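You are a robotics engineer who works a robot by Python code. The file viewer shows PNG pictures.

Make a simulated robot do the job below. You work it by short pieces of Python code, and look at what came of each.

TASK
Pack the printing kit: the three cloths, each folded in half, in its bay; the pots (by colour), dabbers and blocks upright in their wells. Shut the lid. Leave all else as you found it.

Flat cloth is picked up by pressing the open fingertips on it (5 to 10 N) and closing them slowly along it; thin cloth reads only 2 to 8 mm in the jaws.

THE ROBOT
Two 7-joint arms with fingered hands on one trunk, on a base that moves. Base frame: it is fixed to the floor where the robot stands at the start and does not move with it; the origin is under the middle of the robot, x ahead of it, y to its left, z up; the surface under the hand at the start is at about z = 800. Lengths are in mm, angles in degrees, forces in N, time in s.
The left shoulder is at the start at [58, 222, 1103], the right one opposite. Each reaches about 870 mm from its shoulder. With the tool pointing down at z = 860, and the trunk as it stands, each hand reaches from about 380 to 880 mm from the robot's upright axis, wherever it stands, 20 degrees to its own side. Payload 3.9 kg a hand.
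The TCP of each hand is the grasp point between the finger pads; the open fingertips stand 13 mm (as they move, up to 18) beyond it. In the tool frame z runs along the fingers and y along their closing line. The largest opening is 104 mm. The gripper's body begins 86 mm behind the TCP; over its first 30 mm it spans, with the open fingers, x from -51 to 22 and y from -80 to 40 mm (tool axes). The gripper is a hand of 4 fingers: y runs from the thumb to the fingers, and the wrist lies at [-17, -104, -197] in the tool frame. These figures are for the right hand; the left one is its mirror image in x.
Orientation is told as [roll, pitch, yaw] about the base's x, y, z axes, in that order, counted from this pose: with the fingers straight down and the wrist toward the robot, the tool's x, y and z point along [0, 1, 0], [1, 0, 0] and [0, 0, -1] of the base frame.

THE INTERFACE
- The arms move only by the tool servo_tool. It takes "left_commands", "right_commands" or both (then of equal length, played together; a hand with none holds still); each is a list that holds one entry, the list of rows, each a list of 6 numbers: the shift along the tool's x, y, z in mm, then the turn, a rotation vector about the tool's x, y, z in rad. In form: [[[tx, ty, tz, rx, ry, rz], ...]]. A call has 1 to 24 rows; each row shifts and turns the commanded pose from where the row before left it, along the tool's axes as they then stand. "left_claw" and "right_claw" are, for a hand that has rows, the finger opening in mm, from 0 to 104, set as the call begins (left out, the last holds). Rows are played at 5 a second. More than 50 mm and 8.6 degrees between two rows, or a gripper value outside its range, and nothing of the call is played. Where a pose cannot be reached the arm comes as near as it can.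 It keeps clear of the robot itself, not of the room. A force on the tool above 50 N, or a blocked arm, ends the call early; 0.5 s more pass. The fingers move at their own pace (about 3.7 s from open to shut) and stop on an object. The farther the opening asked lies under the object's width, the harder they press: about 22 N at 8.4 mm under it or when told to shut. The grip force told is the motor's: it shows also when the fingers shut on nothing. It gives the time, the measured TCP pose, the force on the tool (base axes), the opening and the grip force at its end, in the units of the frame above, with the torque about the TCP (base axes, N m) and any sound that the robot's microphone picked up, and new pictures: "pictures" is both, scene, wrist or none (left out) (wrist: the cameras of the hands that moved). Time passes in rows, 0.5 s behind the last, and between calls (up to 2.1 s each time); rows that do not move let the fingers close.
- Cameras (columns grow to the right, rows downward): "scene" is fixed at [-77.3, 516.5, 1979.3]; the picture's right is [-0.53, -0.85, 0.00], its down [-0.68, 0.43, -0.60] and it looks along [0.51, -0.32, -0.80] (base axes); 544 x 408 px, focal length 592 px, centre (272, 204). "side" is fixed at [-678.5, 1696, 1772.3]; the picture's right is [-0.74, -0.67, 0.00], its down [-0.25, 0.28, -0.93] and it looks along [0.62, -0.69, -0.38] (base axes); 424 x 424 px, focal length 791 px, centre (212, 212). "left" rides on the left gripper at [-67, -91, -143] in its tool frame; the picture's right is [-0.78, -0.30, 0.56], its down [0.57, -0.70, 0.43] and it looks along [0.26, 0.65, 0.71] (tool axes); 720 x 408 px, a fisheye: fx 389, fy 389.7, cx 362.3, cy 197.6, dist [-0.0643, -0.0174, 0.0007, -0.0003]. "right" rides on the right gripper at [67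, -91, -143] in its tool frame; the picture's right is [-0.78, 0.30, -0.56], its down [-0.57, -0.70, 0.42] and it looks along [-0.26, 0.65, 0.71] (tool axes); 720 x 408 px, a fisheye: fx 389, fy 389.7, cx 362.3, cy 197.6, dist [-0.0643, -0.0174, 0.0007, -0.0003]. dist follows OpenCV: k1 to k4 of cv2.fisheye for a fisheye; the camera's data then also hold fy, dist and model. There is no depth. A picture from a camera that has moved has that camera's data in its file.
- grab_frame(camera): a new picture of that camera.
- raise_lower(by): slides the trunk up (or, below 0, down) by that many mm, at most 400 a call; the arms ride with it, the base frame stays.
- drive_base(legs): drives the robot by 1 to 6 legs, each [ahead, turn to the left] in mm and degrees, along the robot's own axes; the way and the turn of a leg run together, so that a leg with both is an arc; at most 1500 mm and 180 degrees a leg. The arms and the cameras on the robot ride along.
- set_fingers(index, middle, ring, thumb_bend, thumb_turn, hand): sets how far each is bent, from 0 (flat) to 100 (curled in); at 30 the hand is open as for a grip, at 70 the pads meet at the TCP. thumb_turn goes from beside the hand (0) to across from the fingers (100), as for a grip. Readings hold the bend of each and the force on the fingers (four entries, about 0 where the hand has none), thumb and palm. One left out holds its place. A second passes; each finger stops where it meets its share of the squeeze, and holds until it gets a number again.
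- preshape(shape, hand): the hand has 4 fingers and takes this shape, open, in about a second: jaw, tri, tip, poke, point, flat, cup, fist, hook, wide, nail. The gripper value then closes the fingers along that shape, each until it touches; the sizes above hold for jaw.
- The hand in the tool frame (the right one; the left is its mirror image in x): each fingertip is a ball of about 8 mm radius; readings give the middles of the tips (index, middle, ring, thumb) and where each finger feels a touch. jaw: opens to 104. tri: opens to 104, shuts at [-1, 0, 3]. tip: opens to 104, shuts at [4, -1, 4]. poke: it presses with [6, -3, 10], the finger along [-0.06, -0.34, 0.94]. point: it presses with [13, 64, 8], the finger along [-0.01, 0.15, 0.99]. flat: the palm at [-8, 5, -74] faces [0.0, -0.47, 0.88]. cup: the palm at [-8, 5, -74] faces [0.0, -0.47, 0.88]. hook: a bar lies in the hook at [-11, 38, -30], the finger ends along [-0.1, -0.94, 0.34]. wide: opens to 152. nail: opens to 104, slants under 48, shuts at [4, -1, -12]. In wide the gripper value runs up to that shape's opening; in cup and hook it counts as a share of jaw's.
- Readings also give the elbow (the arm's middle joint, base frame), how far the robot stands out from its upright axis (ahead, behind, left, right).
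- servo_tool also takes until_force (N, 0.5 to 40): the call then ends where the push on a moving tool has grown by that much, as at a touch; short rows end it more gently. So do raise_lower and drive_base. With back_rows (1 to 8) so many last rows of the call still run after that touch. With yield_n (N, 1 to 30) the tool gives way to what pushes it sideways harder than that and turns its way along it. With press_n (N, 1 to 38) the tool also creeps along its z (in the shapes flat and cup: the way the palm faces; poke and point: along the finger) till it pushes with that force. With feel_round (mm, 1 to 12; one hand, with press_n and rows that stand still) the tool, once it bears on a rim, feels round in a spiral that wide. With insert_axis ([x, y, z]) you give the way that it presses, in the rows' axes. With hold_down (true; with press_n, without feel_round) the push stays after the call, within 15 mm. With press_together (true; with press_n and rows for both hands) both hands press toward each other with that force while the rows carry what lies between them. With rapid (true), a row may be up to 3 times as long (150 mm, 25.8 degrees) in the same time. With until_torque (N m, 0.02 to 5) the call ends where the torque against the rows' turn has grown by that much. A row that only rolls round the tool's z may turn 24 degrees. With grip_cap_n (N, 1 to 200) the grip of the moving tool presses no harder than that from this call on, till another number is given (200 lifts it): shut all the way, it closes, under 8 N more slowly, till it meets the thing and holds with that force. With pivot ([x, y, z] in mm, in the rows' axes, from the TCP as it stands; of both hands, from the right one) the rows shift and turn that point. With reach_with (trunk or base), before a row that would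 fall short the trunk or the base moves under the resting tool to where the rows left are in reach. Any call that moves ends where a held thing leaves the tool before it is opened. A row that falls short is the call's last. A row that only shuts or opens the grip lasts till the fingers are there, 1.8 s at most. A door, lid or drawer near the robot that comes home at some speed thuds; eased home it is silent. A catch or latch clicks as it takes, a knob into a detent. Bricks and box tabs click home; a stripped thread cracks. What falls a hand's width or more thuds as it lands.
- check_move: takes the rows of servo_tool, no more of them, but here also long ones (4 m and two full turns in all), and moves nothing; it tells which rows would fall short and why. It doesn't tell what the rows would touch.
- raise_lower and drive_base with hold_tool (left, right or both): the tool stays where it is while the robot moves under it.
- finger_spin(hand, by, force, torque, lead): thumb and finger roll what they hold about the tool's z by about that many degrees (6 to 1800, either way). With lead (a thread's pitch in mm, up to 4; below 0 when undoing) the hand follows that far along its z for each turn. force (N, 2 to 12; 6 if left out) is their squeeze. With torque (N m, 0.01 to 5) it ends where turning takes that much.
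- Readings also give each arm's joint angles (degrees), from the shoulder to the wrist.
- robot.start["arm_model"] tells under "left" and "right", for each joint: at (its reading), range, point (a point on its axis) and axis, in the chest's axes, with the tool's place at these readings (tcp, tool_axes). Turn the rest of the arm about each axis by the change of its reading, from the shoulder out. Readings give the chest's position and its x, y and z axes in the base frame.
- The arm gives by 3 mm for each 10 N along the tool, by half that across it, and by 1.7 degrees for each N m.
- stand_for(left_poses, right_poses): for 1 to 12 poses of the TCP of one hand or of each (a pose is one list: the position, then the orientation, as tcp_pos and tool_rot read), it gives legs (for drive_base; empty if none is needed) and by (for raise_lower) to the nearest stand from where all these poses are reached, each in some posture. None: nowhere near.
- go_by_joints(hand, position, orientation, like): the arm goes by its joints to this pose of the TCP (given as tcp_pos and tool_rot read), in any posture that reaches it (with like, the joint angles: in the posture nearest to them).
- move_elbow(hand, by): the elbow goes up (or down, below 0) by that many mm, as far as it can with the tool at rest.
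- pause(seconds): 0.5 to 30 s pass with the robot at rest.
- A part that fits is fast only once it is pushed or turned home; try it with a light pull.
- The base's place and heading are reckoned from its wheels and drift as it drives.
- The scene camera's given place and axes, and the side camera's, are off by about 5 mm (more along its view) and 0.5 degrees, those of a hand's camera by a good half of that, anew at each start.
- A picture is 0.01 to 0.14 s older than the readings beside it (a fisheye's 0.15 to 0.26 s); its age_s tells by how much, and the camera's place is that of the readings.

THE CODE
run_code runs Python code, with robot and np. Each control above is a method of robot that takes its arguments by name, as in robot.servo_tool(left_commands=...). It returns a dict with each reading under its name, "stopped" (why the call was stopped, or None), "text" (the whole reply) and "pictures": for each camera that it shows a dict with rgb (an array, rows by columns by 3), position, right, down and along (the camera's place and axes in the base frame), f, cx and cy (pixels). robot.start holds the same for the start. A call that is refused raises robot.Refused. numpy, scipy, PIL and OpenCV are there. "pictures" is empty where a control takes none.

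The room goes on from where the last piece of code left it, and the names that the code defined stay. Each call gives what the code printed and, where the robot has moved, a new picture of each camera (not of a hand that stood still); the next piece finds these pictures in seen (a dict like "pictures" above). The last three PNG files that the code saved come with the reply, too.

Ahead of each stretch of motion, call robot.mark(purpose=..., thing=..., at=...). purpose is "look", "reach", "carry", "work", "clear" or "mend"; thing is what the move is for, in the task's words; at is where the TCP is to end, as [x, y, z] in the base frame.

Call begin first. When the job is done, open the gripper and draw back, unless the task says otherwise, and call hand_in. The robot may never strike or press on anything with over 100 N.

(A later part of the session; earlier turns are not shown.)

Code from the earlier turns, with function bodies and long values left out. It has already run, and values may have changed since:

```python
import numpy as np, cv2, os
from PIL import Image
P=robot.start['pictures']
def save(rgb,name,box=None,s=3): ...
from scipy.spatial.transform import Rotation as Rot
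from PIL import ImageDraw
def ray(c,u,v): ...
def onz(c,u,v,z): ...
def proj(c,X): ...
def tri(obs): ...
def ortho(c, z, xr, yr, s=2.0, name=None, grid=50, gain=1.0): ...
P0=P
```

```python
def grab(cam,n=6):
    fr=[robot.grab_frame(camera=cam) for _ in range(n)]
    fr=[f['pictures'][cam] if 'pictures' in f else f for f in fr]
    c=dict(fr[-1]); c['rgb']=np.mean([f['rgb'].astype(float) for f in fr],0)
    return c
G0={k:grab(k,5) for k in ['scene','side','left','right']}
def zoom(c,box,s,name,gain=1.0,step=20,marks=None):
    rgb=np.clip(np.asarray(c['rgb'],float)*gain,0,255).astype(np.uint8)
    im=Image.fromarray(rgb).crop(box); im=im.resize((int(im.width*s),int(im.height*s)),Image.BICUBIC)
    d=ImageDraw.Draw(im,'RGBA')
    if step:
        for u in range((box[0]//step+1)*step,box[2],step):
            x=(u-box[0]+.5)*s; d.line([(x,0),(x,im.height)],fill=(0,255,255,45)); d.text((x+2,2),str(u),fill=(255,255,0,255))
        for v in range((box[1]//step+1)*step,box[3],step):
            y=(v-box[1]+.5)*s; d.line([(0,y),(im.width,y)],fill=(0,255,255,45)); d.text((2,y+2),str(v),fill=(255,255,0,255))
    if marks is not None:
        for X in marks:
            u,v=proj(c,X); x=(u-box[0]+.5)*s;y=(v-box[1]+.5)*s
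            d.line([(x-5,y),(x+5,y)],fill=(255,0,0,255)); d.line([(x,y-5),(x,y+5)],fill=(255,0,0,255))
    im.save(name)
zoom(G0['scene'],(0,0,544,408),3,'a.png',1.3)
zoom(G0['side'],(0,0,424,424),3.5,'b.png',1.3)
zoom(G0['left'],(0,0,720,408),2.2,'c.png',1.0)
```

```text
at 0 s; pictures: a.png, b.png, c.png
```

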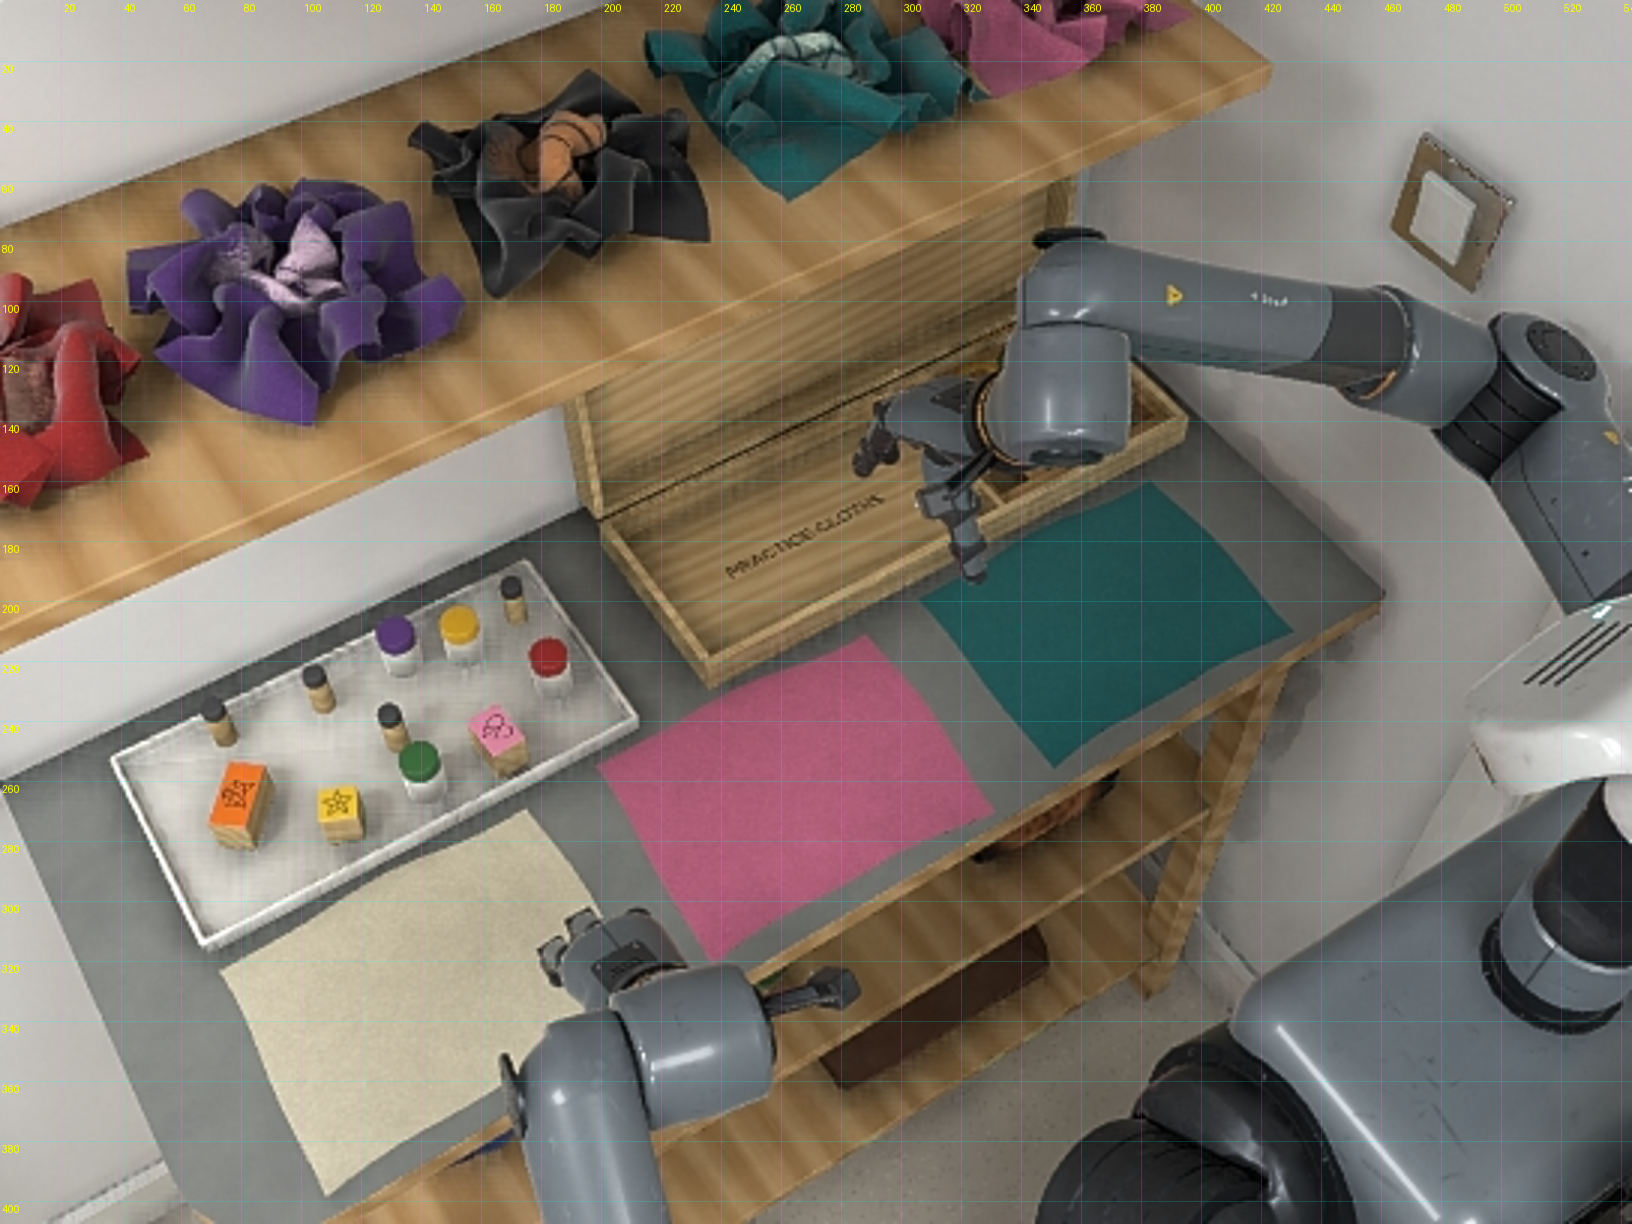

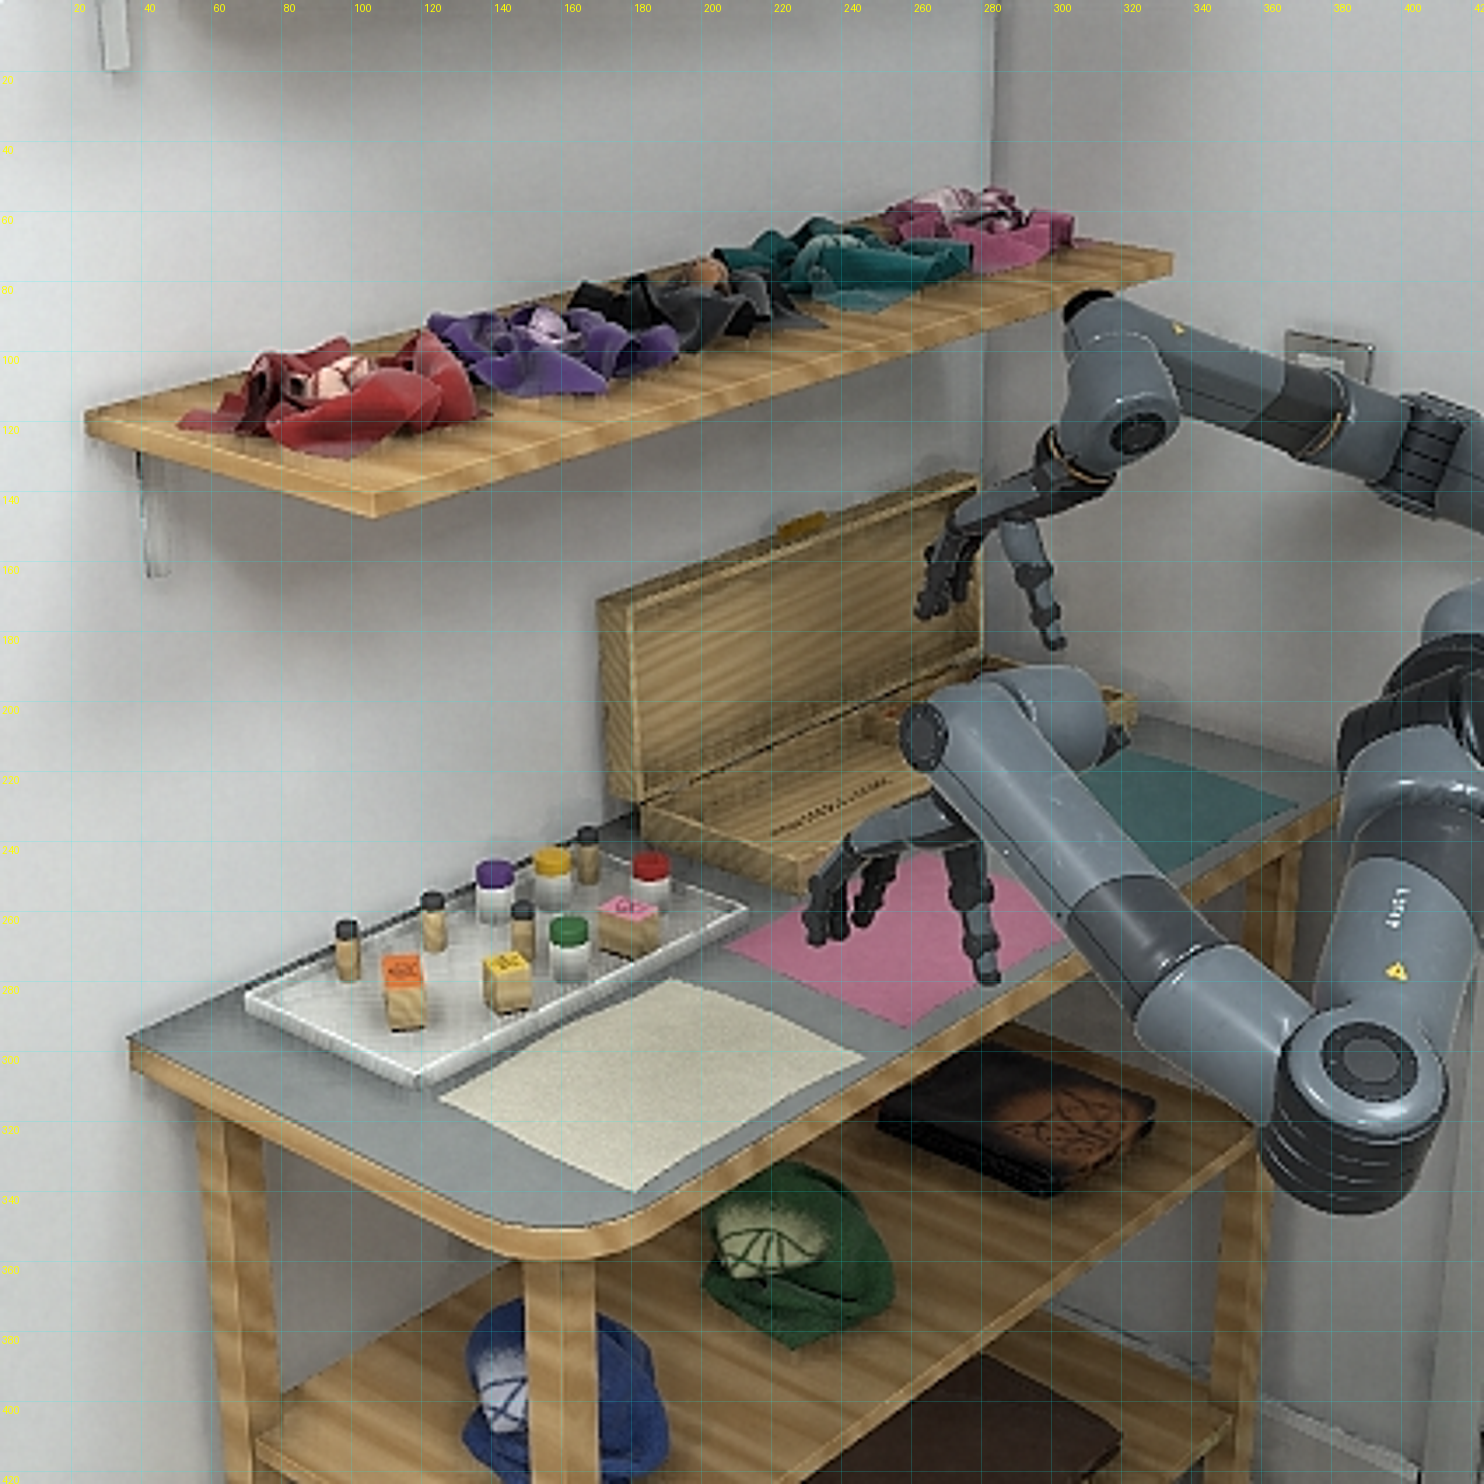

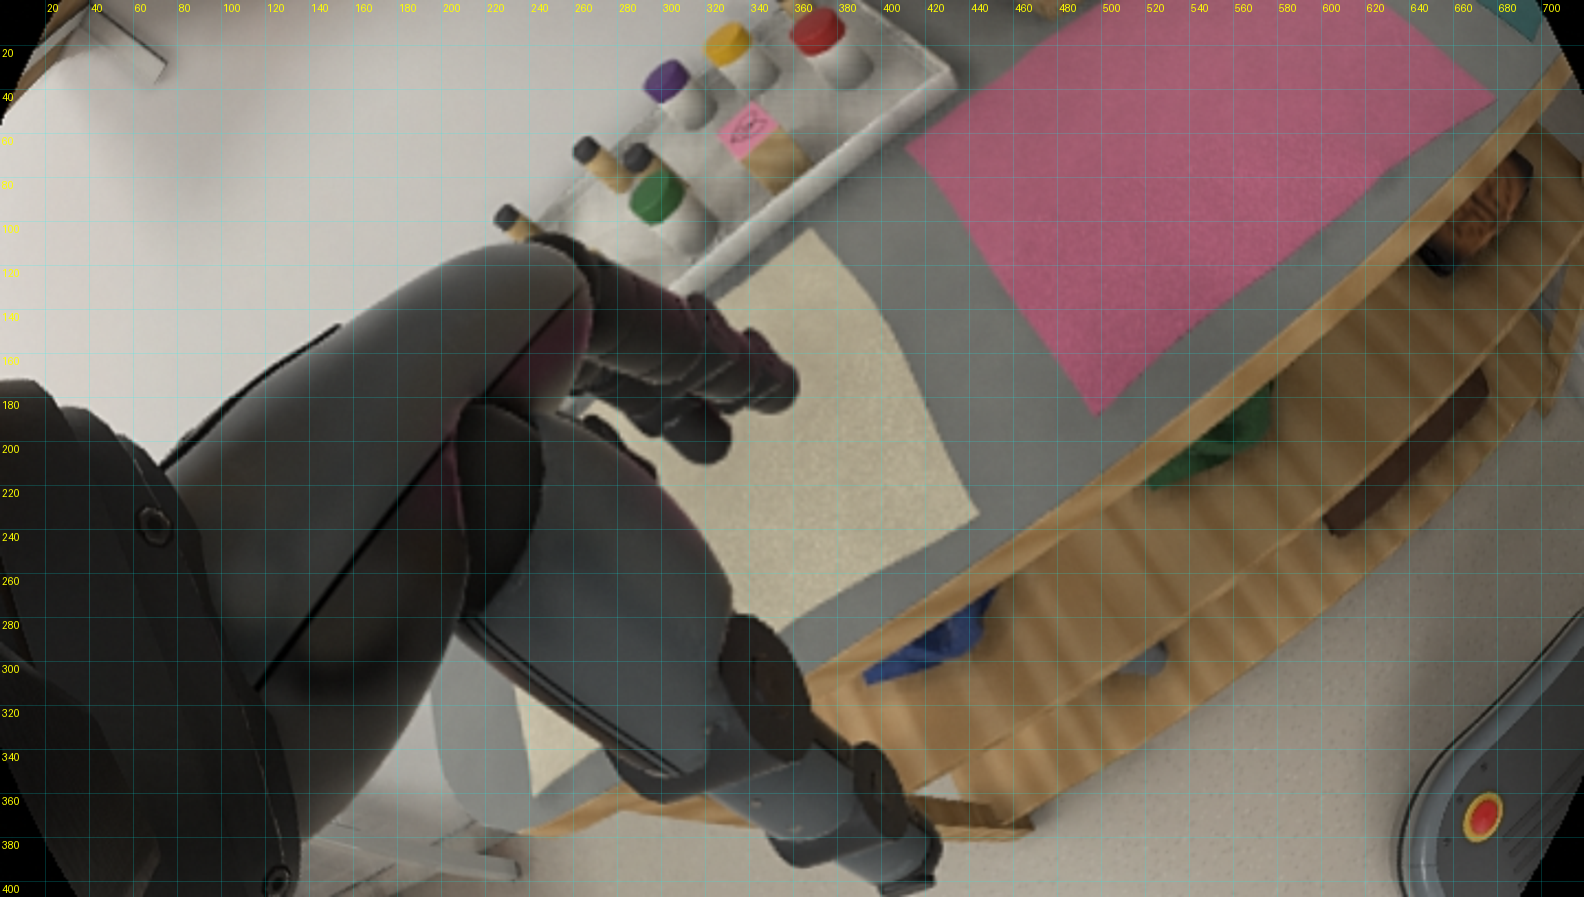

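```python
from scipy.optimize import least_squares
def adj(c,p):
    c=dict(c); R=Rot.from_rotvec(p[3:6]).as_matrix()
    c['position']=np.array(c['position'])+p[:3]
    for k in('right','down','along'): c[k]=R@np.array(c[k])
    return c
S={'scene':3,'side':3.5,'left':2.2,'right':2}
L={
'pFL':dict(scene=(597,767),side=(723,947),left=(905,148),right=(166,284)),
'pNL':dict(scene=(712,962),side=(908,1027),left=(1097,416)),
'pNR':dict(scene=(996,812),left=(1497,100)),
'pFR':dict(scene=(866,634),right=(516,568)),
'cFR':dict(scene=(527,809),side=(672,979),left=(812,227),right=(98,231)),
'cNR':dict(side=(866,1057),left=(980,513)),
'cNL':dict(scene=(326,1195),side=(636,1192),left=(534,797)),
'cFL':dict(scene=(219,970),side=(438,1098)),
'tFL':dict(scene=(919,599),right=(612,615)),
'tNL':dict(scene=(1055,768),left=(1535,42)),
'tNR':dict(scene=(1294,631),side=(1299,803)),
'tFR':dict(scene=(1152,481),right=(920,772)),
'trayNR':dict(scene=(637,718),side=(748,908),left=(950,68),right=(233,300)),
'shelfFR':dict(scene=(1272,63),side=(1173,255)),
'boxNL':dict(scene=(708,662),side=(800,866),right=(328,358)),
'hingeL':dict(scene=(598,519),side=(640,803),right=(502,157)),
'red':dict(scene=(549,654),side=(651,860),left=(816,26),right=(273,146)),
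'yel':dict(scene=(459,622),side=(552,854),left=(725,40),right=(296,54)),
'grn':dict(scene=(419,758),side=(569,924),left=(654,192),right=(115,77)),
'pur':dict(scene=(394,632),side=(495,867),left=(664,77)),
'pinkblk':dict(scene=(497,729),side=(628,908),left=(748,128),right=(161,134)),
'yelblk':dict(scene=(338,802),side=(505,962),right=(74,46)),
'orblk':dict(scene=(238,792),side=(404,970)),
'swTL':dict(scene=(1425,131),side=(1288,331)),
'boxNR':dict(scene=(1187,420),side=(1137,700),right=(1005,752)),
}
cams=['scene','side','left','right']; names=list(L)
def res(p):
    r=[];C={k:adj(P0[k],p[6*i:6*i+6]) for i,k in enumerate(cams)}
    for i,k in enumerate(cams):
        s=(5,0.009) if i<2 else (4,0.006)
        r+=list(p[6*i:6*i+3]/s[0])+list(p[6*i+3:6*i+6]/s[1])
    zt=p[24]
    for j,n in enumerate(names):
        X=p[25+3*j:28+3*j]
        for k,uv in L[n].items(): r+=list((proj(C[k],X)-np.array(uv)/S[k])/0.6)
        if len(n)==3 and n[1] in 'FN': r.append((X[2]-zt)/0.5)
    return np.array(r)
X0=[tri([(P0[k],uv[0]/S[k],uv[1]/S[k]) for k,uv in L[n].items()])[0] for n in names]
sol=least_squares(res,np.r_[np.zeros(24),800,np.ravel(X0)])
p=sol.x; np.set_printoptions(precision=1,suppress=True,linewidth=150)
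for i,k in enumerate(cams): print(k,p[6*i:6*i+3],np.degrees(p[6*i+3:6*i+6]).round(2).tolist())
print('zt',p[24],'cost',sol.cost)
for j,n in enumerate(names): print(n,p[25+3*j:28+3*j],X0[j])
CA={k:adj(G0[k],p[6*i:6*i+6]) for i,k in enumerate(cams)}
```

```text
scene [ 0.2 -1.8 -3.1] [-0.31, 0.27, 0.02]
side [-0.9  0.9 -0.2] [0.05, 0.1, -0.15]
left [-2.8  2.3  3.1] [-0.26, -0.16, 0.35]
right [ 3.2 -1.8 -0.9] [-0.34, -0.09, -0.41]
zt 806.524408274457 cost 27.823635278933274
pFL [625.2 262.8 806.5] [625.  266.4 809.3]
pNL [433.9 269.9 806.5] [437.7 272.8 809.1]
pNR [427.6  26.2 806.5] [427.5  33.1 810.7]
pFR [618.2  17.  806.5] [612.7  27.5 822.5]
cFR [619.4 325.8 806.5] [620.  329.4 808.4]
cNR [429.  324.1 806.5] [433.6 322.8 806.3]
cNL [424.5 570.2 806.7] [430.3 572.8 807.1]
cFL [615.1 571.4 806.5] [617.1 578.1 814.6]
tFL [624.3 -39.7 806.6] [605.7 -17.5 848.2]
tNL [434.5 -36.8 806.5] [433.7 -27.7 811.7]
tNR [ 437.7 -281.9  806.5] [ 438.1 -267.5  817.2]
tFR [ 625.8 -283.8  806.5] [ 622.5 -269.6  816.7]
trayNR [638.2 217.9 820.8] [638.6 221.9 822.9]
shelfFR [ 587.4 -259.5 1271.3] [ 587.6 -249.5 1277.5]
boxNL [639.7 152.4 835.5] [641.7 158.5 840.3]
hingeL [817.7 155.  838.2] [818.5 162.  842.8]
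red [707.1 255.9 852.5] [708.5 259.4 854.1]
yel [772.  302.  852.7] [774.1 305.4 854.2]
grn [673.7 381.5 852.8] [674.7 384.8 855.1]
pur [789.5 348.7 852.7] [800.2 348.8 850. ]
pinkblk [670.5 320.3 846.8] [671.6 323.7 848.4]
yelblk [674.1 447.4 846.3] [673.3 454.3 852.2]
orblk [720.4 506.1 846.2] [722.7 512.8 853.8]
swTL [ 549.4 -389.7 1189.1] [ 548.4 -376.4 1196.5]
boxNR [ 656.1 -344.3  828.8] [ 650.  -325.4  840.6]
at 0 s; pictures: none, as the robot has not moved
```

```python
AM=robot.start['arm_model']
R0=np.array([[0,1,0],[1,0,0],[0,0,-1.]]).T  # columns: tool x,y,z
def rpy2R(rpy): return Rot.from_euler('xyz',rpy,degrees=True).as_matrix()@R0
def R2rpy(R): return Rot.from_matrix(R@R0.T).as_euler('xyz',degrees=True)
def rodr(a,t):
    K=np.array([[0,-a[2],a[1]],[a[2],0,-a[0]],[-a[1],a[0],0]]); return np.eye(3)+np.sin(t)*K+(1-np.cos(t))*K@K
for h in AM:
    m=AM[h]; m['P']=np.array(m['point']); m['A']=np.array(m['axis']); m['A']/=np.linalg.norm(m['A'],axis=1)[:,None]
    U,_,V=np.linalg.svd(np.array(m['tool_axes']).T); m['R']=U@V; m['lim']=np.array(m['range'])
def fk(h,q):
    m=AM[h]; R=np.eye(3); t=np.zeros(3); pts=[];axs=[]
    for i in range(7):
        p=m['P'][i]; pts.append(R@p+t); axs.append(R@m['A'][i])
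        Ri=rodr(m['A'][i],np.radians(q[i]-m['at'][i])); t=t+R@(p-Ri@p); R=R@Ri
    return R@np.array(m['tcp'])+t,R@m['R'],np.array(pts),np.array(axs)
for h in AM:
    print(h,rpy2R(robot.start[h+'_tool_rot']).round(3).tolist(),AM[h]['R'].round(3).tolist())
    print(fk(h,[0,0,0,0,0,0,0])[2], fk(h,[0,0,0,0,0,0,0])[3].round(2).tolist(),fk(h,[0]*7)[0])
def rows_to(p0,R0_,p1,R1,n):
    out=[];p=np.array(p0,float);R=R0_; rv=Rot.from_matrix(R0_.T@R1).as_rotvec()
    for i in range(1,n+1):
        pn=np.array(p0)+(np.array(p1)-np.array(p0))*i/n; Rn=R0_@Rot.from_rotvec(rv*i/n).as_matrix()
        out.append(list(R.T@(pn-p))+list(rv/n)); p=pn;R=Rn
    return out
st=robot.start
r=robot.check_move(right_commands=[rows_to(st['right_tcp_pos'],rpy2R(st['right_tool_rot']),[530,-240,820],rpy2R([0,0,0]),10)])
print(r)
r=robot.check_move(left_commands=[rows_to(st['left_tcp_pos'],rpy2R(st['left_tool_rot']),[530,-80,820],rpy2R([0,0,0]),10)])
print(r)
print(robot.stand_for(right_poses=[[810,500,850,0,-25,35],[780,-320,850,0,-25,-25],[525,370,820,0,0,0],[530,-240,820,0,0,0]],left_poses=[[525,530,820,0,0,0],[530,-80,820,0,0,0],[780,80,930,0,-30,0]]))
```

```text
left [[0.007, 1.0, 0.0], [1.0, -0.007, 0.005], [0.005, 0.0, -1.0]] [[0.006, 1.0, 0.001], [1.0, -0.006, 0.005], [0.005, 0.001, -1.0]]
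[[  69.9  153.4    0.1]
 [  69.9  223.     0. ]
 [  69.9  223.   -86.7]
 [  99.7  223.1 -289.1]
 [  69.9  223.1 -398.2]
 [  69.9  284.7 -629.9]
 [  69.8  284.7 -684.9]] [[0.0, -0.96, -0.3], [1.0, 0.0, 0.0], [-0.0, -0.0, 1.0], [-0.0, -1.0, -0.0], [-0.0, -0.0, 1.0], [-0.0, -1.0, -0.0], [-0.0, -0.0, 1.0]] [  35.   267.9 -849.7]
right [[-0.004, 1.0, 0.002], [1.0, 0.003, 0.01], [0.01, 0.002, -1.0]] [[-0.004, 1.0, 0.002], [1.0, 0.004, 0.01], [0.01, 0.002, -1.0]]
[[  69.9 -153.7    0.1]
 [  69.9 -223.2    0.2]
 [  69.9 -223.1  -86.6]
 [  99.6 -223.1 -289. ]
 [  69.9 -223.1 -398.1]
 [  70.  -284.6 -629.9]
 [  70.1 -284.7 -684.9]] [[0.0, -0.96, 0.3], [-1.0, -0.0, -0.0], [0.0, 0.0, -1.0], [0.0, -1.0, -0.0], [0.0, -0.0, -1.0], [0.0, -1.0, -0.0], [0.0, 0.0, -1.0]] [  35.3 -267.9 -849.7]
{'stopped': None, 'text': 'every row is in reach\nright fingertips at the last pose, as now bent (base frame): [[589.0, -228.0, 818.0], [590.0, -251.0, 817.0], [589.0, -275.0, 821.0], [470.0, -240.0, 820.0]]', 'every row is in reach': '', 'right fingertips at the last pose, as now bent (base frame)': [[589.0, -228.0, 818.0], [590.0, -251.0, 817.0], [589.0, -275.0, 821.0], [470.0, -240.0, 820.0]], 'pictures': {}}
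{'stopped': None, 'text': 'left hand would fall short: row 10 (row 10: the arm would meet the other arm; short by 35.0 mm and 0.0 degrees; another posture of the arm reaches the last pose; with reach_with the robot looks for a place from which the rows are in reach)\nleft fingertips at the last pose, as now bent (base frame): [[589.0, -92.0, 818.0], [590.0, -69.0, 817.0], [590.0, -45.0, 821.0], [470.0, -80.0, 820.0]]', 'left hand would fall short': 'row 10 (row 10: the arm would meet the other arm; short by 35.0 mm and 0.0 degrees; another posture of the arm reaches the last pose; with reach_with the robot looks for a place from which the rows are in reach)', 'left fingertips at the last pose, as now bent (base frame)': [[589.0, -92.0, 818.0], [590.0, -69.0, 817.0], [590.0, -45.0, 821.0], [470.0, -80.0, 820.0]], 'pictures': {}}
{'stopped': None, 'text': 'legs: None\nby: None', 'legs': None, 'by': None, 'pictures': {}}
at 0 s; pictures: scene, side
```

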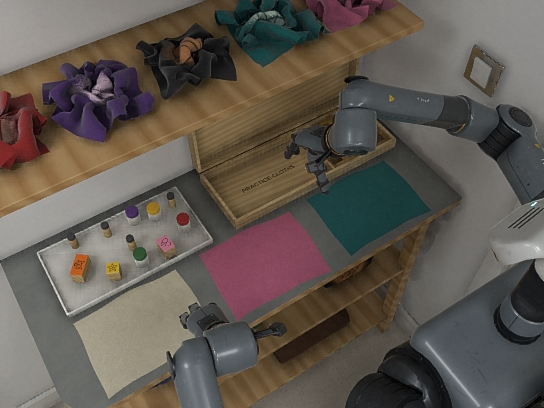

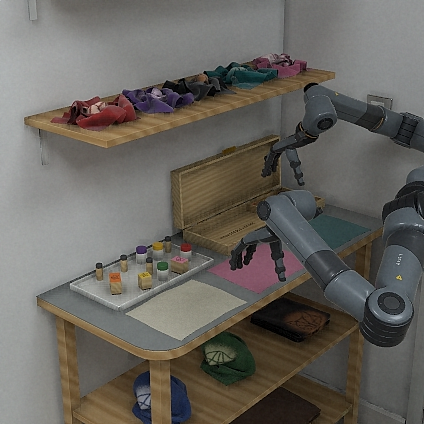

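```python
def ik(h,p,R,q0,it=60,qref=None):
    q=np.array(q0,float); lim=AM[h]['lim']
    for k in range(it):
        pc,Rc,pts,ax=fk(h,q)
        e=np.r_[(p-pc)/300,Rot.from_matrix(R@Rc.T).as_rotvec()]
        if np.linalg.norm(e)<1e-3 and (qref is None or k>8): break
        J=np.vstack([np.cross(ax,pc-pts).T/300,ax.T])
        free=np.ones(7,bool)
        for _ in range(3):
            Jf=J*free; Ji=Jf.T@np.linalg.inv(Jf@Jf.T+1e-3*np.eye(6)); dq=Ji@e
            if qref is not None and k<it-12: dq=dq+0.1*free*((np.eye(7)-Ji@Jf)@np.radians(qref-q))
            dq*=min(1,0.3/max(1e-9,np.abs(dq).max())); qn=q+np.degrees(dq)
            bad=((qn<lim[:,0]+2)&(dq<0))|((qn>lim[:,1]-2)&(dq>0))
            if not bad.any(): break
            free&=~bad
        q=np.clip(qn,lim[:,0]+2,lim[:,1]-2)
    pc,Rc,pts,ax=fk(h,q)
    return q,np.linalg.norm(p-pc),np.degrees(Rot.from_matrix(R@Rc.T).magnitude()),pts
def tochest(p,R,base):
    Rb=Rot.from_euler('z',base[2],degrees=True).as_matrix()
    return Rb.T@(np.array(p,float)-[base[0],base[1],base[3]]),Rb.T@R,Rb
def test(h,pose,base,q0=None):
    p,R,Rb=tochest(pose[:3],rpy2R(pose[3:]),base)
    q0=np.array([40,30,-20,90,-100,60,-120.]) if q0 is None else q0
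    q,ep,er,pts=ik(h,p,R,q0)
    return q,ep,er,pts@Rb.T+[base[0],base[1],base[3]]
for z in (200,250,300,350): print('base',z,onz(CA['left'],1400/2.2,860/2.2,z),onz(CA['left'],1440/2.2,750/2.2,z),onz(CA['left'],1580/2.2,612/2.2,z))
print('leg foot',onz(CA['scene'],1150/3,1000/3,0),onz(CA['left'],1032/2.2,830/2.2,0))
def onp(c,u,v,ax,val):
    o,d=ray(c,u,v); return o+d*(val-o[ax])/d[ax]
for n,uv in dict(lidTLin=(633,604),lidTLout=(598,600),lidBLout=(610,793),hinge=(640,803),boxBLbot=(642,838),boxNLbot=(803,895),boxNLtop=(800,866)).items(): print(n,onp(CA['side'],uv[0]/3.5,uv[1]/3.5,1,154))
print('tab',tri([(CA['side'],802/3.5,524/3.5),(CA['right'],1022/2,205/2)]))
print('shelf',onp(CA['side'],373/3.5,490/3.5,0,587),onp(CA['side'],373/3.5,518/3.5,0,587))
print('table',onz(CA['scene'],1385/3,594/3,806),onz(CA['scene'],0,780/3,806))
ortho(CA['scene'],806,(380,900),(-420,700),1.4,'a.png',gain=1.2)
```

```text
base 200 [166.8 206.2 200. ] [241.  120.6 200. ] [ 234.  -102.4  200. ]
base 250 [172.9 210.5 250. ] [242.9 129.8 250. ] [236.3 -80.4 250. ]
base 300 [179.1 214.7 300. ] [244.7 139.  300. ] [238.6 -58.3 300. ]
base 350 [185.3 219.  350. ] [246.6 148.2 350. ] [240.9 -36.3 350. ]
leg foot [ 466.2 -317.3    0. ] [457.4 589.6   0. ]
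lidTLin [ 822.6  154.  1014.7]
lidTLout [ 863.1  154.  1008.7]
lidBLout [853.3 154.  836.6]
hinge [817.9 154.  837.6]
boxBLbot [816.1 154.  805.7]
boxNLbot [635.8 154.  809.4]
boxNLtop [639.2 154.  834.1]
tab (array([ 850.8,  -91.8, 1019.8]), [0.6563872429260373, 0.6563872429259993])
shelf [ 587.   624.7 1268. ] [ 587.   625.9 1250.2]
table [ 425.9 -372.5  806. ] [855.3 656.3 806. ]
at 0 s; pictures: a.png
```

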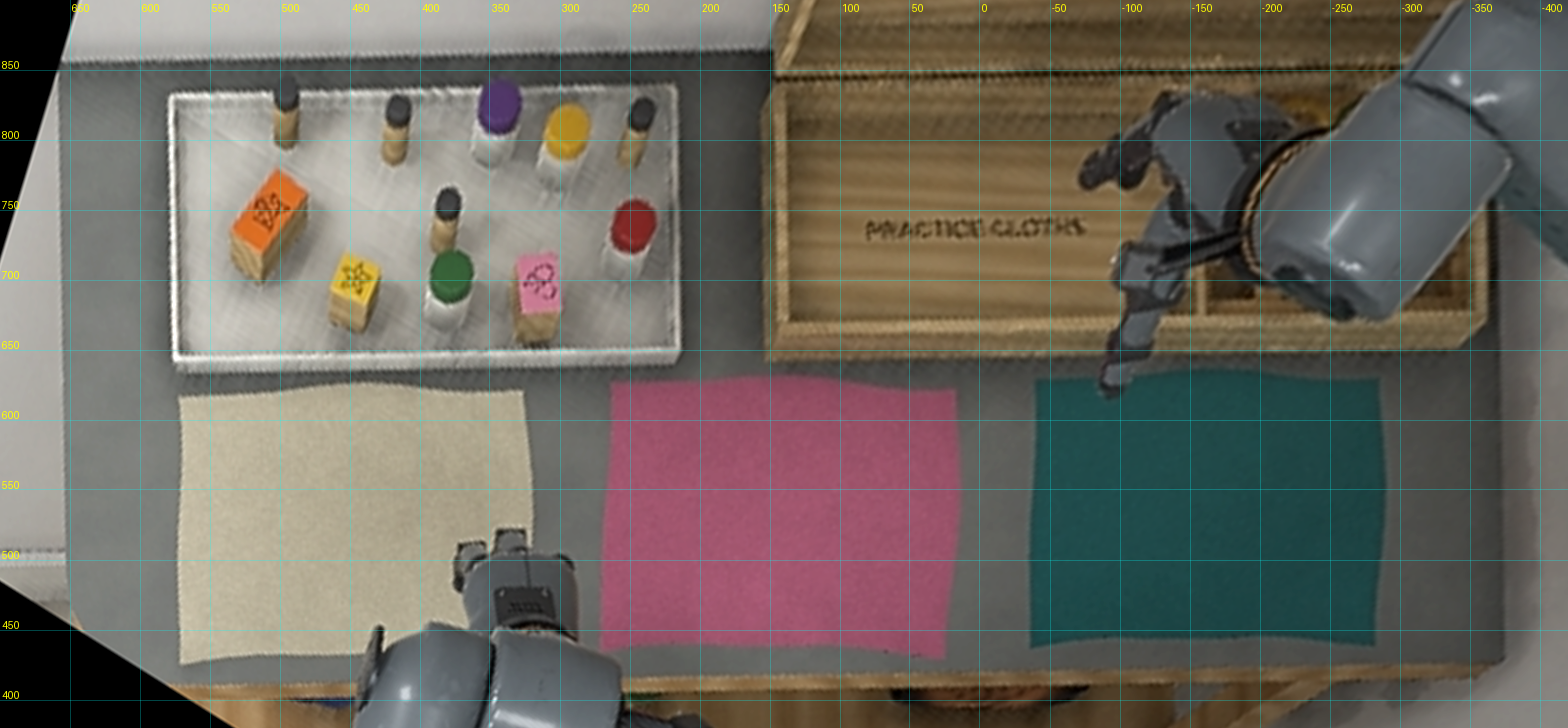

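```python
poses=[('cream L','left',[522,528,815,0,0,0]),('cream R','right',[522,368,815,0,0,0]),
('pink L','left',[527,225,815,0,0,0]),('pink R','right',[527,65,815,0,0,0]),
('teal L','left',[535,-80,815,0,0,0]),('teal R','right',[535,-240,815,0,0,0]),
('bay L','left',[785,78,935,0,-35,0]),('bay R','right',[785,-82,935,0,-35,0]),
('bay2 L','left',[690,78,825,0,-35,0]),('bay2 R','right',[690,-82,825,0,-35,0]),
('dab','right',[800,497,845,0,-15,30]),('dab2','right',[800,240,845,0,-15,0]),('grn','right',[674,381,845,0,0,0]),
('well far','right',[790,-320,845,0,-15,-20]),('well near','right',[675,-320,845,0,0,0]),('well far0','right',[790,-320,845,0,0,0])]
for base in ([0,0,0,1099],[100,150,0,1099],[100,220,0,1099],[100,290,0,1099],[60,220,0,1099]):
    print('BASE',base)
    for n,h,ps in poses:
        q,ep,er,pts=test(h,ps,base)
        print('  %-10s'%n,q.round(0),'err %.0f %.0f'%(ep,er),'elbow',pts[3].round(0))
```

```text
BASE [0, 0, 0, 1099]
  cream L    [  70.  107. -101.   95.  -91.   21. -165.] err 26 9 elbow [ 117.  500. 1183.]
  cream R    [  94.  -18.  -70.   33. -133.   69. -101.] err 48 6 elbow [ 308.  -27. 1090.]
  pink L     [  23.   69.  -25.  116. -132.   68. -137.] err 0 0 elbow [ 175.  481. 1010.]
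  pink R     [  61.   29.  -58.   98. -148.   88. -109.] err 0 0 elbow [ 348. -288.  998.]
  teal L     [  63.   26.  -59.   94. -148.   88. -109.] err 0 0 elbow [ 353.  273. 1002.]
  teal R     [  22.   69.  -23.  113. -130.   66. -140.] err 0 0 elbow [ 171. -483. 1010.]
  bay L      [  80.   46.  -73.   78. -158.   49. -102.] err 0 0 elbow [ 354.  339. 1113.]
  bay R      [  80.   47.  -73.   78. -158.   49. -102.] err 0 0 elbow [ 353. -342. 1112.]
  bay2 L     [ 111.   29. -132.   94. -160.   56.  -40.] err 0 0 elbow [ 364.  227. 1219.]
  bay2 R     [ 115.   24. -138.   93. -158.   55.  -33.] err 0 0 elbow [ 360. -200. 1229.]
  dab        [  93.  -14.  -85.    4.  -86.   20. -164.] err 229 13 elbow [ 320.  -43. 1081.]
  dab2       [  83.   -8.  -51.   24. -162.   49. -122.] err 84 5 elbow [ 343.  -86. 1061.]
  grn        [ 101.  -16.  -98.   14.  -91.   50. -121.] err 99 11 elbow [ 311.  -28. 1106.]
  well far   [  54.   47.  -36.   59. -149.   53. -138.] err 0 0 elbow [ 311. -383. 1020.]
  well near  [  39.   59.  -25.   77. -122.   63. -166.] err 0 0 elbow [ 246. -443. 1008.]
  well far0  [  87.   59. -105.   51.  -84.   33. -154.] err 41 12 elbow [ 325. -386. 1150.]
BASE [100, 150, 0, 1099]
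  cream L    [ -35.   72.   25.  121. -114.   53. -165.] err 0 0 elbow [  91.  647. 1036.]
  cream R    [  70.    1.  -66.   86. -152.   98.  -94.] err 0 0 elbow [ 448.    7. 1005.]
  pink L     [  39.   55.  -46.  133. -146.   90. -110.] err 0 0 elbow [350. 578. 985.]
  pink R     [  37.   57.  -45.  133. -146.   89. -111.] err 0 0 elbow [ 341. -286.  987.]
  teal L     [  72.   -0.  -65.   81. -151.   96.  -96.] err 0 0 elbow [ 447.  282. 1010.]
  teal R     [ -32.   73.   23.  117. -113.   52. -167.] err 0 0 elbow [ 101. -349. 1035.]
  bay L      [  89.   32.  -80.   88. -159.   72.  -89.] err 0 0 elbow [ 478.  409. 1132.]
  bay R      [  31.   62.  -22.  107. -156.   48. -131.] err 0 0 elbow [ 315. -309. 1000.]
  bay2 L     [ 102.   21. -108.   97. -155.   79.  -56.] err 0 0 elbow [ 476.  342. 1167.]
  bay2 R     [  -3.   46.   -0.  113. -147.   34. -161.] err 21 8 elbow [ 186. -281.  897.]
  dab        [  91.  -18.  -69.    7. -111.   27. -162.] err 48 4 elbow [ 411.  117. 1076.]
  dab2       [  71.   18.  -56.   66. -158.   68. -117.] err 0 0 elbow [ 468.  -71. 1028.]
  grn        [  81.   -2.  -59.   53. -145.   80. -112.] err 0 0 elbow [ 453.   40. 1057.]
  well far   [  28.   65.  -16.   75. -135.   48. -151.] err 0 0 elbow [ 299. -320. 1007.]
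  well near  [  54.   99.  -73.   91.  -89.   32. -166.] err 16 5 elbow [ 246. -350. 1160.]
  well far0  [  91.   82. -115.   73.  -89.   25. -154.] err 21 14 elbow [ 338. -309. 1183.]
BASE [100, 220, 0, 1099]
  cream L    [ -27.   83.   15.  128. -122.   53. -144.] err 0 0 elbow [ 135.  730. 1071.]
  cream R    [  65.   14.  -65.  101. -151.  101.  -95.] err 0 0 elbow [453.   9. 991.]
  pink L     [  49.   42.  -55.  126. -149.   97. -104.] err 0 0 elbow [403. 585. 978.]
  pink R     [  23.   70.  -31.  136. -140.   79. -118.] err 0 0 elbow [ 274. -262. 1012.]
  teal L     [  78.  -15.  -63.   60. -152.   91.  -98.] err 0 0 elbow [ 420.  281. 1030.]
  teal R     [ -60.   95.   36.  108.  -99.   30. -164.] err 13 4 elbow [ 126. -286. 1152.]
  bay L      [  93.   19.  -81.   74. -157.   72.  -88.] err 0 0 elbow [ 479.  408. 1134.]
  bay R      [  23.   65.  -13.  102. -146.   40. -143.] err 0 0 elbow [ 281. -254.  998.]
  bay2 L     [  94.   13.  -97.   85. -159.   82.  -67.] err 0 0 elbow [ 476.  382. 1118.]
  bay2 R     [  -6.   50.    1.  115. -159.   33. -150.] err 0 0 elbow [ 170. -224.  911.]
  dab        [  88.  -16.  -41.    7. -138.   31. -166.] err 7 1 elbow [ 423.  172. 1079.]
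  dab2       [  64.   28.  -53.   77. -157.   67. -121.] err 0 0 elbow [ 455.  -64. 1015.]
  grn        [  75.   12.  -59.   72. -145.   84. -111.] err 0 0 elbow [ 469.   35. 1039.]
  well far   [  28.   64.  -11.   63. -127.   43. -168.] err 0 0 elbow [ 300. -248. 1004.]
  well near  [  59.  101.  -81.   87.  -90.   29. -166.] err 31 11 elbow [ 242. -280. 1167.]
  well far0  [  95.   84. -124.   69.  -89.   20. -154.] err 31 20 elbow [ 329. -242. 1192.]
BASE [100, 290, 0, 1099]
  cream L    [  -2.   84.   -8.  135. -130.   62. -128.] err 0 0 elbow [ 194.  800. 1063.]
  cream R    [  58.   27.  -62.  114. -151.  101.  -98.] err 0 0 elbow [441.   8. 981.]
  pink L     [  57.   29.  -61.  116. -151.  100.  -99.] err 0 0 elbow [437. 585. 981.]
  pink R     [   4.   81.  -13.  135. -132.   65. -126.] err 0 0 elbow [ 208. -218. 1051.]
  teal L     [  99.  -18.  -80.   44. -123.   76.  -89.] err 47 5 elbow [ 407.  313. 1106.]
  teal R     [ -58.  110.   22.  101.  -86.   14. -167.] err 97 2 elbow [ 187. -209. 1183.]
  bay L      [  97.    4.  -81.   56. -155.   69.  -90.] err 0 0 elbow [ 462.  403. 1130.]
  bay R      [  16.   66.   -5.   94. -131.   32. -160.] err 0 0 elbow [ 258. -192.  996.]
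  bay2 L     [  96.   -1.  -97.   68. -155.   79.  -69.] err 0 0 elbow [ 454.  385. 1110.]
  bay2 R     [ -10.   63.    2.  107. -148.   22. -148.] err 0 0 elbow [ 162. -192.  966.]
  dab        [  74.    4.  -51.   41. -139.   42. -157.] err 0 0 elbow [ 460.  140. 1034.]
  dab2       [  57.   38.  -48.   84. -154.   65. -126.] err 0 0 elbow [ 433.  -47. 1005.]
  grn        [  68.   24.  -57.   85. -144.   86. -113.] err 0 0 elbow [ 465.   36. 1026.]
  well far   [  65.   83.  -90.   55.  -85.   17. -161.] err 11 5 elbow [ 319. -189. 1127.]
  well near  [  44.  103.  -67.   81.  -91.   27. -167.] err 28 19 elbow [ 226. -213. 1164.]
  well far0  [  87.   87. -115.   66.  -96.   19. -154.] err 44 25 elbow [ 314. -184. 1177.]
BASE [60, 220, 0, 1099]
  cream L    [ -11.   82.    2.  122. -121.   55. -145.] err 0 0 elbow [ 133.  730. 1058.]
  cream R    [  66.   15.  -63.   95. -150.   96.  -99.] err 0 0 elbow [417.   6. 999.]
  pink L     [  51.   42.  -54.  119. -148.   93. -108.] err 0 0 elbow [369. 581. 984.]
  pink R     [  27.   67.  -33.  129. -139.   77. -122.] err 0 0 elbow [ 254. -252. 1005.]
  teal L     [  80.  -15.  -61.   52. -151.   86. -102.] err 0 0 elbow [ 380.  277. 1039.]
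  teal R     [ -36.  100.   13.  103.  -92.   29. -167.] err 17 2 elbow [ 124. -289. 1149.]
  bay L      [  93.   15.  -81.   63. -157.   65.  -91.] err 0 0 elbow [ 438.  392. 1129.]
  bay R      [  30.   60.  -17.   92. -145.   38. -148.] err 0 0 elbow [ 274. -237.  994.]
  bay2 L     [  93.   12.  -97.   78. -159.   76.  -69.] err 0 0 elbow [ 435.  380. 1114.]
  bay2 R     [   3.   52.   -5.  107. -159.   32. -147.] err 0 0 elbow [ 171. -229.  920.]
  dab        [  84.  -13.  -36.   12. -146.   31. -164.] err 34 3 elbow [ 393.  156. 1070.]
  dab2       [  67.   24.  -52.   64. -155.   61. -125.] err 0 0 elbow [ 424.  -39. 1025.]
  grn        [  77.    9.  -58.   61. -144.   79. -117.] err 0 0 elbow [ 429.   50. 1048.]
  well far   [  43.   65.  -31.   49. -117.   37. -170.] err 0 0 elbow [ 303. -235. 1036.]
  well near  [  59.   95.  -79.   79.  -88.   31. -168.] err 26 12 elbow [ 226. -277. 1152.]
  well far0  [  94.   80. -123.   62.  -88.   20. -154.] err 53 24 elbow [ 306. -232. 1188.]
at 0 s; pictures: none, as the robot has not moved
```

```python
def swivel(h,pose,base,q0=None):
    p,R,Rb=tochest(pose[:3],rpy2R(pose[3:]),base)
    lim=AM[h]['lim']; out=[]
    rng=np.random.default_rng(0)
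    for k in range(24):
        qs=np.array([rng.uniform(-50,120),rng.uniform(-10,110),rng.uniform(-130,50),90,rng.uniform(-160,-80),60,rng.uniform(-165,-60)])
        q,ep,er,pts=ik(h,p,R,qs,it=30)
        if ep<1 and er<.5 and q[5]>0: out.append((q,pts@Rb.T+[base[0],base[1],base[3]]))
    return sorted(out,key=lambda t:t[1][3][2])
def show(n,h,ps,base):
    o=swivel(h,ps,base)
    if not o: print('  %-10s NONE'%n); return
    mg=[min(np.min(q-AM[h]['lim'][:,0]),np.min(AM[h]['lim'][:,1]-q)) for q,_ in o]; b=int(np.argmax(mg))
    print('  %-10s n=%2d'%(n,len(o)),'low',o[0][1][3].round(0),'high',o[-1][1][3].round(0),'best m=%.0f'%mg[b],o[b][0].round(0),o[b][1][3].round(0))
poses=[('cream L','left',[522,538,815,0,0,0]),('cream R','right',[522,358,815,0,0,0]),
('teal L','left',[535,-70,815,0,0,0]),('teal R','right',[535,-250,815,0,0,0]),
('bay L','left',[785,88,935,0,-35,0]),('bay R','right',[785,-92,935,0,-35,0]),
('bay2 L','left',[690,88,825,0,-35,0]),('bay2 R','right',[690,-92,825,0,-35,0]),
('dab','right',[800,497,845,0,-25,35]),('orb','right',[720,506,845,0,-10,55]),
('well far','right',[790,-320,845,0,-15,-20]),('well near','right',[675,-320,845,0,0,-20]),('well near0','right',[675,-300,845,0,0,0])]
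for base in ([70,200,0,1099],[70,200,0,1040],[100,200,0,1040]):
    print('BASE',base)
    for n,h,ps in poses: show(n,h,ps,base)
for d in (75,85,95):
    r=robot.check_move(left_commands=[rows_to(st['left_tcp_pos'],rpy2R(st['left_tool_rot']),[530,100+d,900],rpy2R([0,0,0]),10)],right_commands=[rows_to(st['right_tcp_pos'],rpy2R(st['right_tool_rot']),[530,100-d,900],rpy2R([0,0,0]),10)])
    print(d,r['text'][:300])
```

```text
BASE [70, 200, 0, 1099]
  cream L    n=24 low [100. 651. 923.] high [ 200.  660. 1254.] best m=23 [ -22.   85.   11.  120. -116.   49. -149.] [ 120.  712. 1077.]
  cream R    n=21 low [401.   1. 952.] high [ 430.   57. 1202.] best m=38 [  98.   16.  -90.   91. -121.   77.  -78.] [ 446.   28. 1148.]
  teal L     n=21 low [394. 291. 998.] high [ 401.  256. 1157.] best m=18 [  99.   -5.  -87.   61. -119.   76.  -87.] [ 413.  271. 1121.]
  teal R     NONE
  bay L      n=22 low [ 451.  413. 1115.] high [ 429.  352. 1215.] best m=28 [ 113.   16. -110.   69. -136.   57.  -72.] [ 429.  352. 1215.]
  bay R      n=24 low [ 278. -201.  912.] high [ 316. -248. 1201.] best m=17 [  32.   65.  -21.   96. -147.   38. -140.] [ 281. -266. 1011.]
  bay2 L     n=22 low [ 450.  391. 1116.] high [ 434.  335. 1176.] best m=17 [ 107.   10. -113.   83. -147.   71.  -54.] [ 434.  335. 1176.]
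  bay2 R     n=24 low [ 163. -198.  868.] high [ 175. -249.  920.] best m=8 [  -1.   39.    3.  109. -156.   35. -163.] [ 164. -206.  874.]
  dab        NONE
  orb        NONE
  well far   n=24 low [ 300. -245.  990.] high [ 341. -240. 1166.] best m=20 [  77.   76. -101.   56.  -88.   19. -152.] [ 327. -255. 1139.]
  well near  n=24 low [ 234. -274.  983.] high [ 273. -270. 1208.] best m=13 [  46.   91.  -59.   75.  -93.   41. -159.] [ 240. -298. 1128.]
  well near0 NONE
BASE [70, 200, 0, 1040]
  cream L    n=24 low [121. 661. 874.] high [ 169.  641. 1230.] best m=20 [  12.  125.  -31.  124.  -91.   25. -144.] [ 153.  667. 1198.]
  cream R    n=21 low [409.  11. 907.] high [ 402.   61. 1208.] best m=42 [ 116.   19.  -98.   92. -103.   68.  -77.] [ 421.   43. 1179.]
  teal L     n=21 low [398. 287. 954.] high [ 395.  262. 1142.] best m=21 [ 105.   -2.  -83.   63. -114.   79.  -89.] [ 415.  279. 1096.]
  teal R     NONE
  bay L      n=22 low [ 451.  423. 1056.] high [ 420.  366. 1185.] best m=33 [ 117.   20. -107.   70. -131.   56.  -79.] [ 420.  366. 1185.]
  bay R      n=24 low [ 297. -215.  882.] high [ 314. -201. 1228.] best m=25 [  48.   78.  -37.   97. -139.   38. -132.] [ 288. -279. 1033.]
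  bay2 L     n=22 low [ 451.  419. 1064.] high [ 427.  350. 1159.] best m=22 [ 114.   16. -110.   88. -142.   71.  -58.] [ 427.  350. 1159.]
  bay2 R     n=24 low [ 179. -214.  824.] high [ 210. -301.  985.] best m=11 [   2.   45.    5.  114. -153.   43. -159.] [ 180. -228.  838.]
  dab        NONE
  orb        NONE
  well far   n=24 low [ 304. -252.  952.] high [ 328. -240. 1140.] best m=17 [  82.   81. -100.   59.  -86.   25. -155.] [ 314. -261. 1103.]
  well near  n=24 low [ 241. -281.  947.] high [ 252. -273. 1163.] best m=12 [  50.   95.  -57.   76.  -91.   48. -160.] [ 232. -299. 1088.]
  well near0 NONE
BASE [100, 200, 0, 1040]
  cream L    n=24 low [120. 658. 876.] high [ 175.  635. 1239.] best m=15 [ -30.   74.   30.  127. -113.   63. -157.] [109. 702. 984.]
  cream R    n=21 low [437.  13. 905.] high [ 423.   68. 1218.] best m=41 [ 117.   18.  -97.   96. -104.   71.  -72.] [ 448.   46. 1183.]
  teal L     n=21 low [426. 287. 947.] high [ 415.  256. 1158.] best m=21 [ 105.   -2.  -82.   68. -115.   82.  -85.] [ 444.  278. 1099.]
  teal R     NONE
  bay L      n=22 low [ 481.  433. 1059.] high [ 445.  373. 1198.] best m=32 [ 119.   23. -107.   78. -132.   61.  -75.] [ 445.  373. 1198.]
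  bay R      n=24 low [ 305. -224.  875.] high [ 317. -231. 1214.] best m=24 [  35.   77.  -23.  103. -140.   42. -134.] [ 294. -288. 1009.]
  bay2 L     n=22 low [ 481.  421. 1066.] high [ 453.  346. 1168.] best m=23 [ 116.   16. -110.   93. -141.   75.  -55.] [ 453.  346. 1168.]
  bay2 R     n=24 low [ 180. -202.  811.] high [ 211. -304.  978.] best m=12 [  -4.   44.    8.  119. -152.   43. -160.] [ 181. -227.  833.]
  dab        n=22 low [435. 122. 988.] high [ 440.  131. 1046.] best m=16 [  98.   -7. -100.   20.  -84.   20. -156.] [ 440.  131. 1046.]
  orb        n= 1 low [418. 138. 967.] high [418. 138. 967.] best m=3 [  73.  -20.   -0.   35. -160.   57.  158.] [418. 138. 967.]
  well far   n=24 low [ 308. -257.  928.] high [ 335. -250. 1157.] best m=23 [  85.   87. -104.   68.  -92.   24. -149.] [ 317. -272. 1117.]
  well near  n=24 low [ 245. -284.  934.] high [ 250. -283. 1161.] best m=13 [  47.  101.  -57.   83.  -88.   45. -159.] [ 235. -301. 1106.]
  well near0 NONE
75 every row is in reach
left fingertips at the last pose, as now bent (base frame): [[589.0, 163.0, 897.0], [590.0, 186.0, 896.0], [590.0, 210.0, 900.0], [470.0, 175.0, 899.0]]
right fingertips at the last pose, as now bent (base frame): [[588.0, 37.0, 898.0], [589.0, 14.0, 897.0], [588.0, -10.0, 901.
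85 every row is in reach
left fingertips at the last pose, as now bent (base frame): [[589.0, 173.0, 897.0], [590.0, 196.0, 896.0], [590.0, 220.0, 900.0], [470.0, 185.0, 899.0]]
right fingertips at the last pose, as now bent (base frame): [[588.0, 27.0, 898.0], [589.0, 4.0, 897.0], [588.0, -20.0, 901.0
95 every row is in reach
left fingertips at the last pose, as now bent (base frame): [[589.0, 183.0, 897.0], [590.0, 206.0, 896.0], [590.0, 230.0, 900.0], [470.0, 195.0, 899.0]]
right fingertips at the last pose, as now bent (base frame): [[588.0, 17.0, 898.0], [589.0, -6.0, 897.0], [588.0, -30.0, 901.
at 0 s; pictures: scene, side
```

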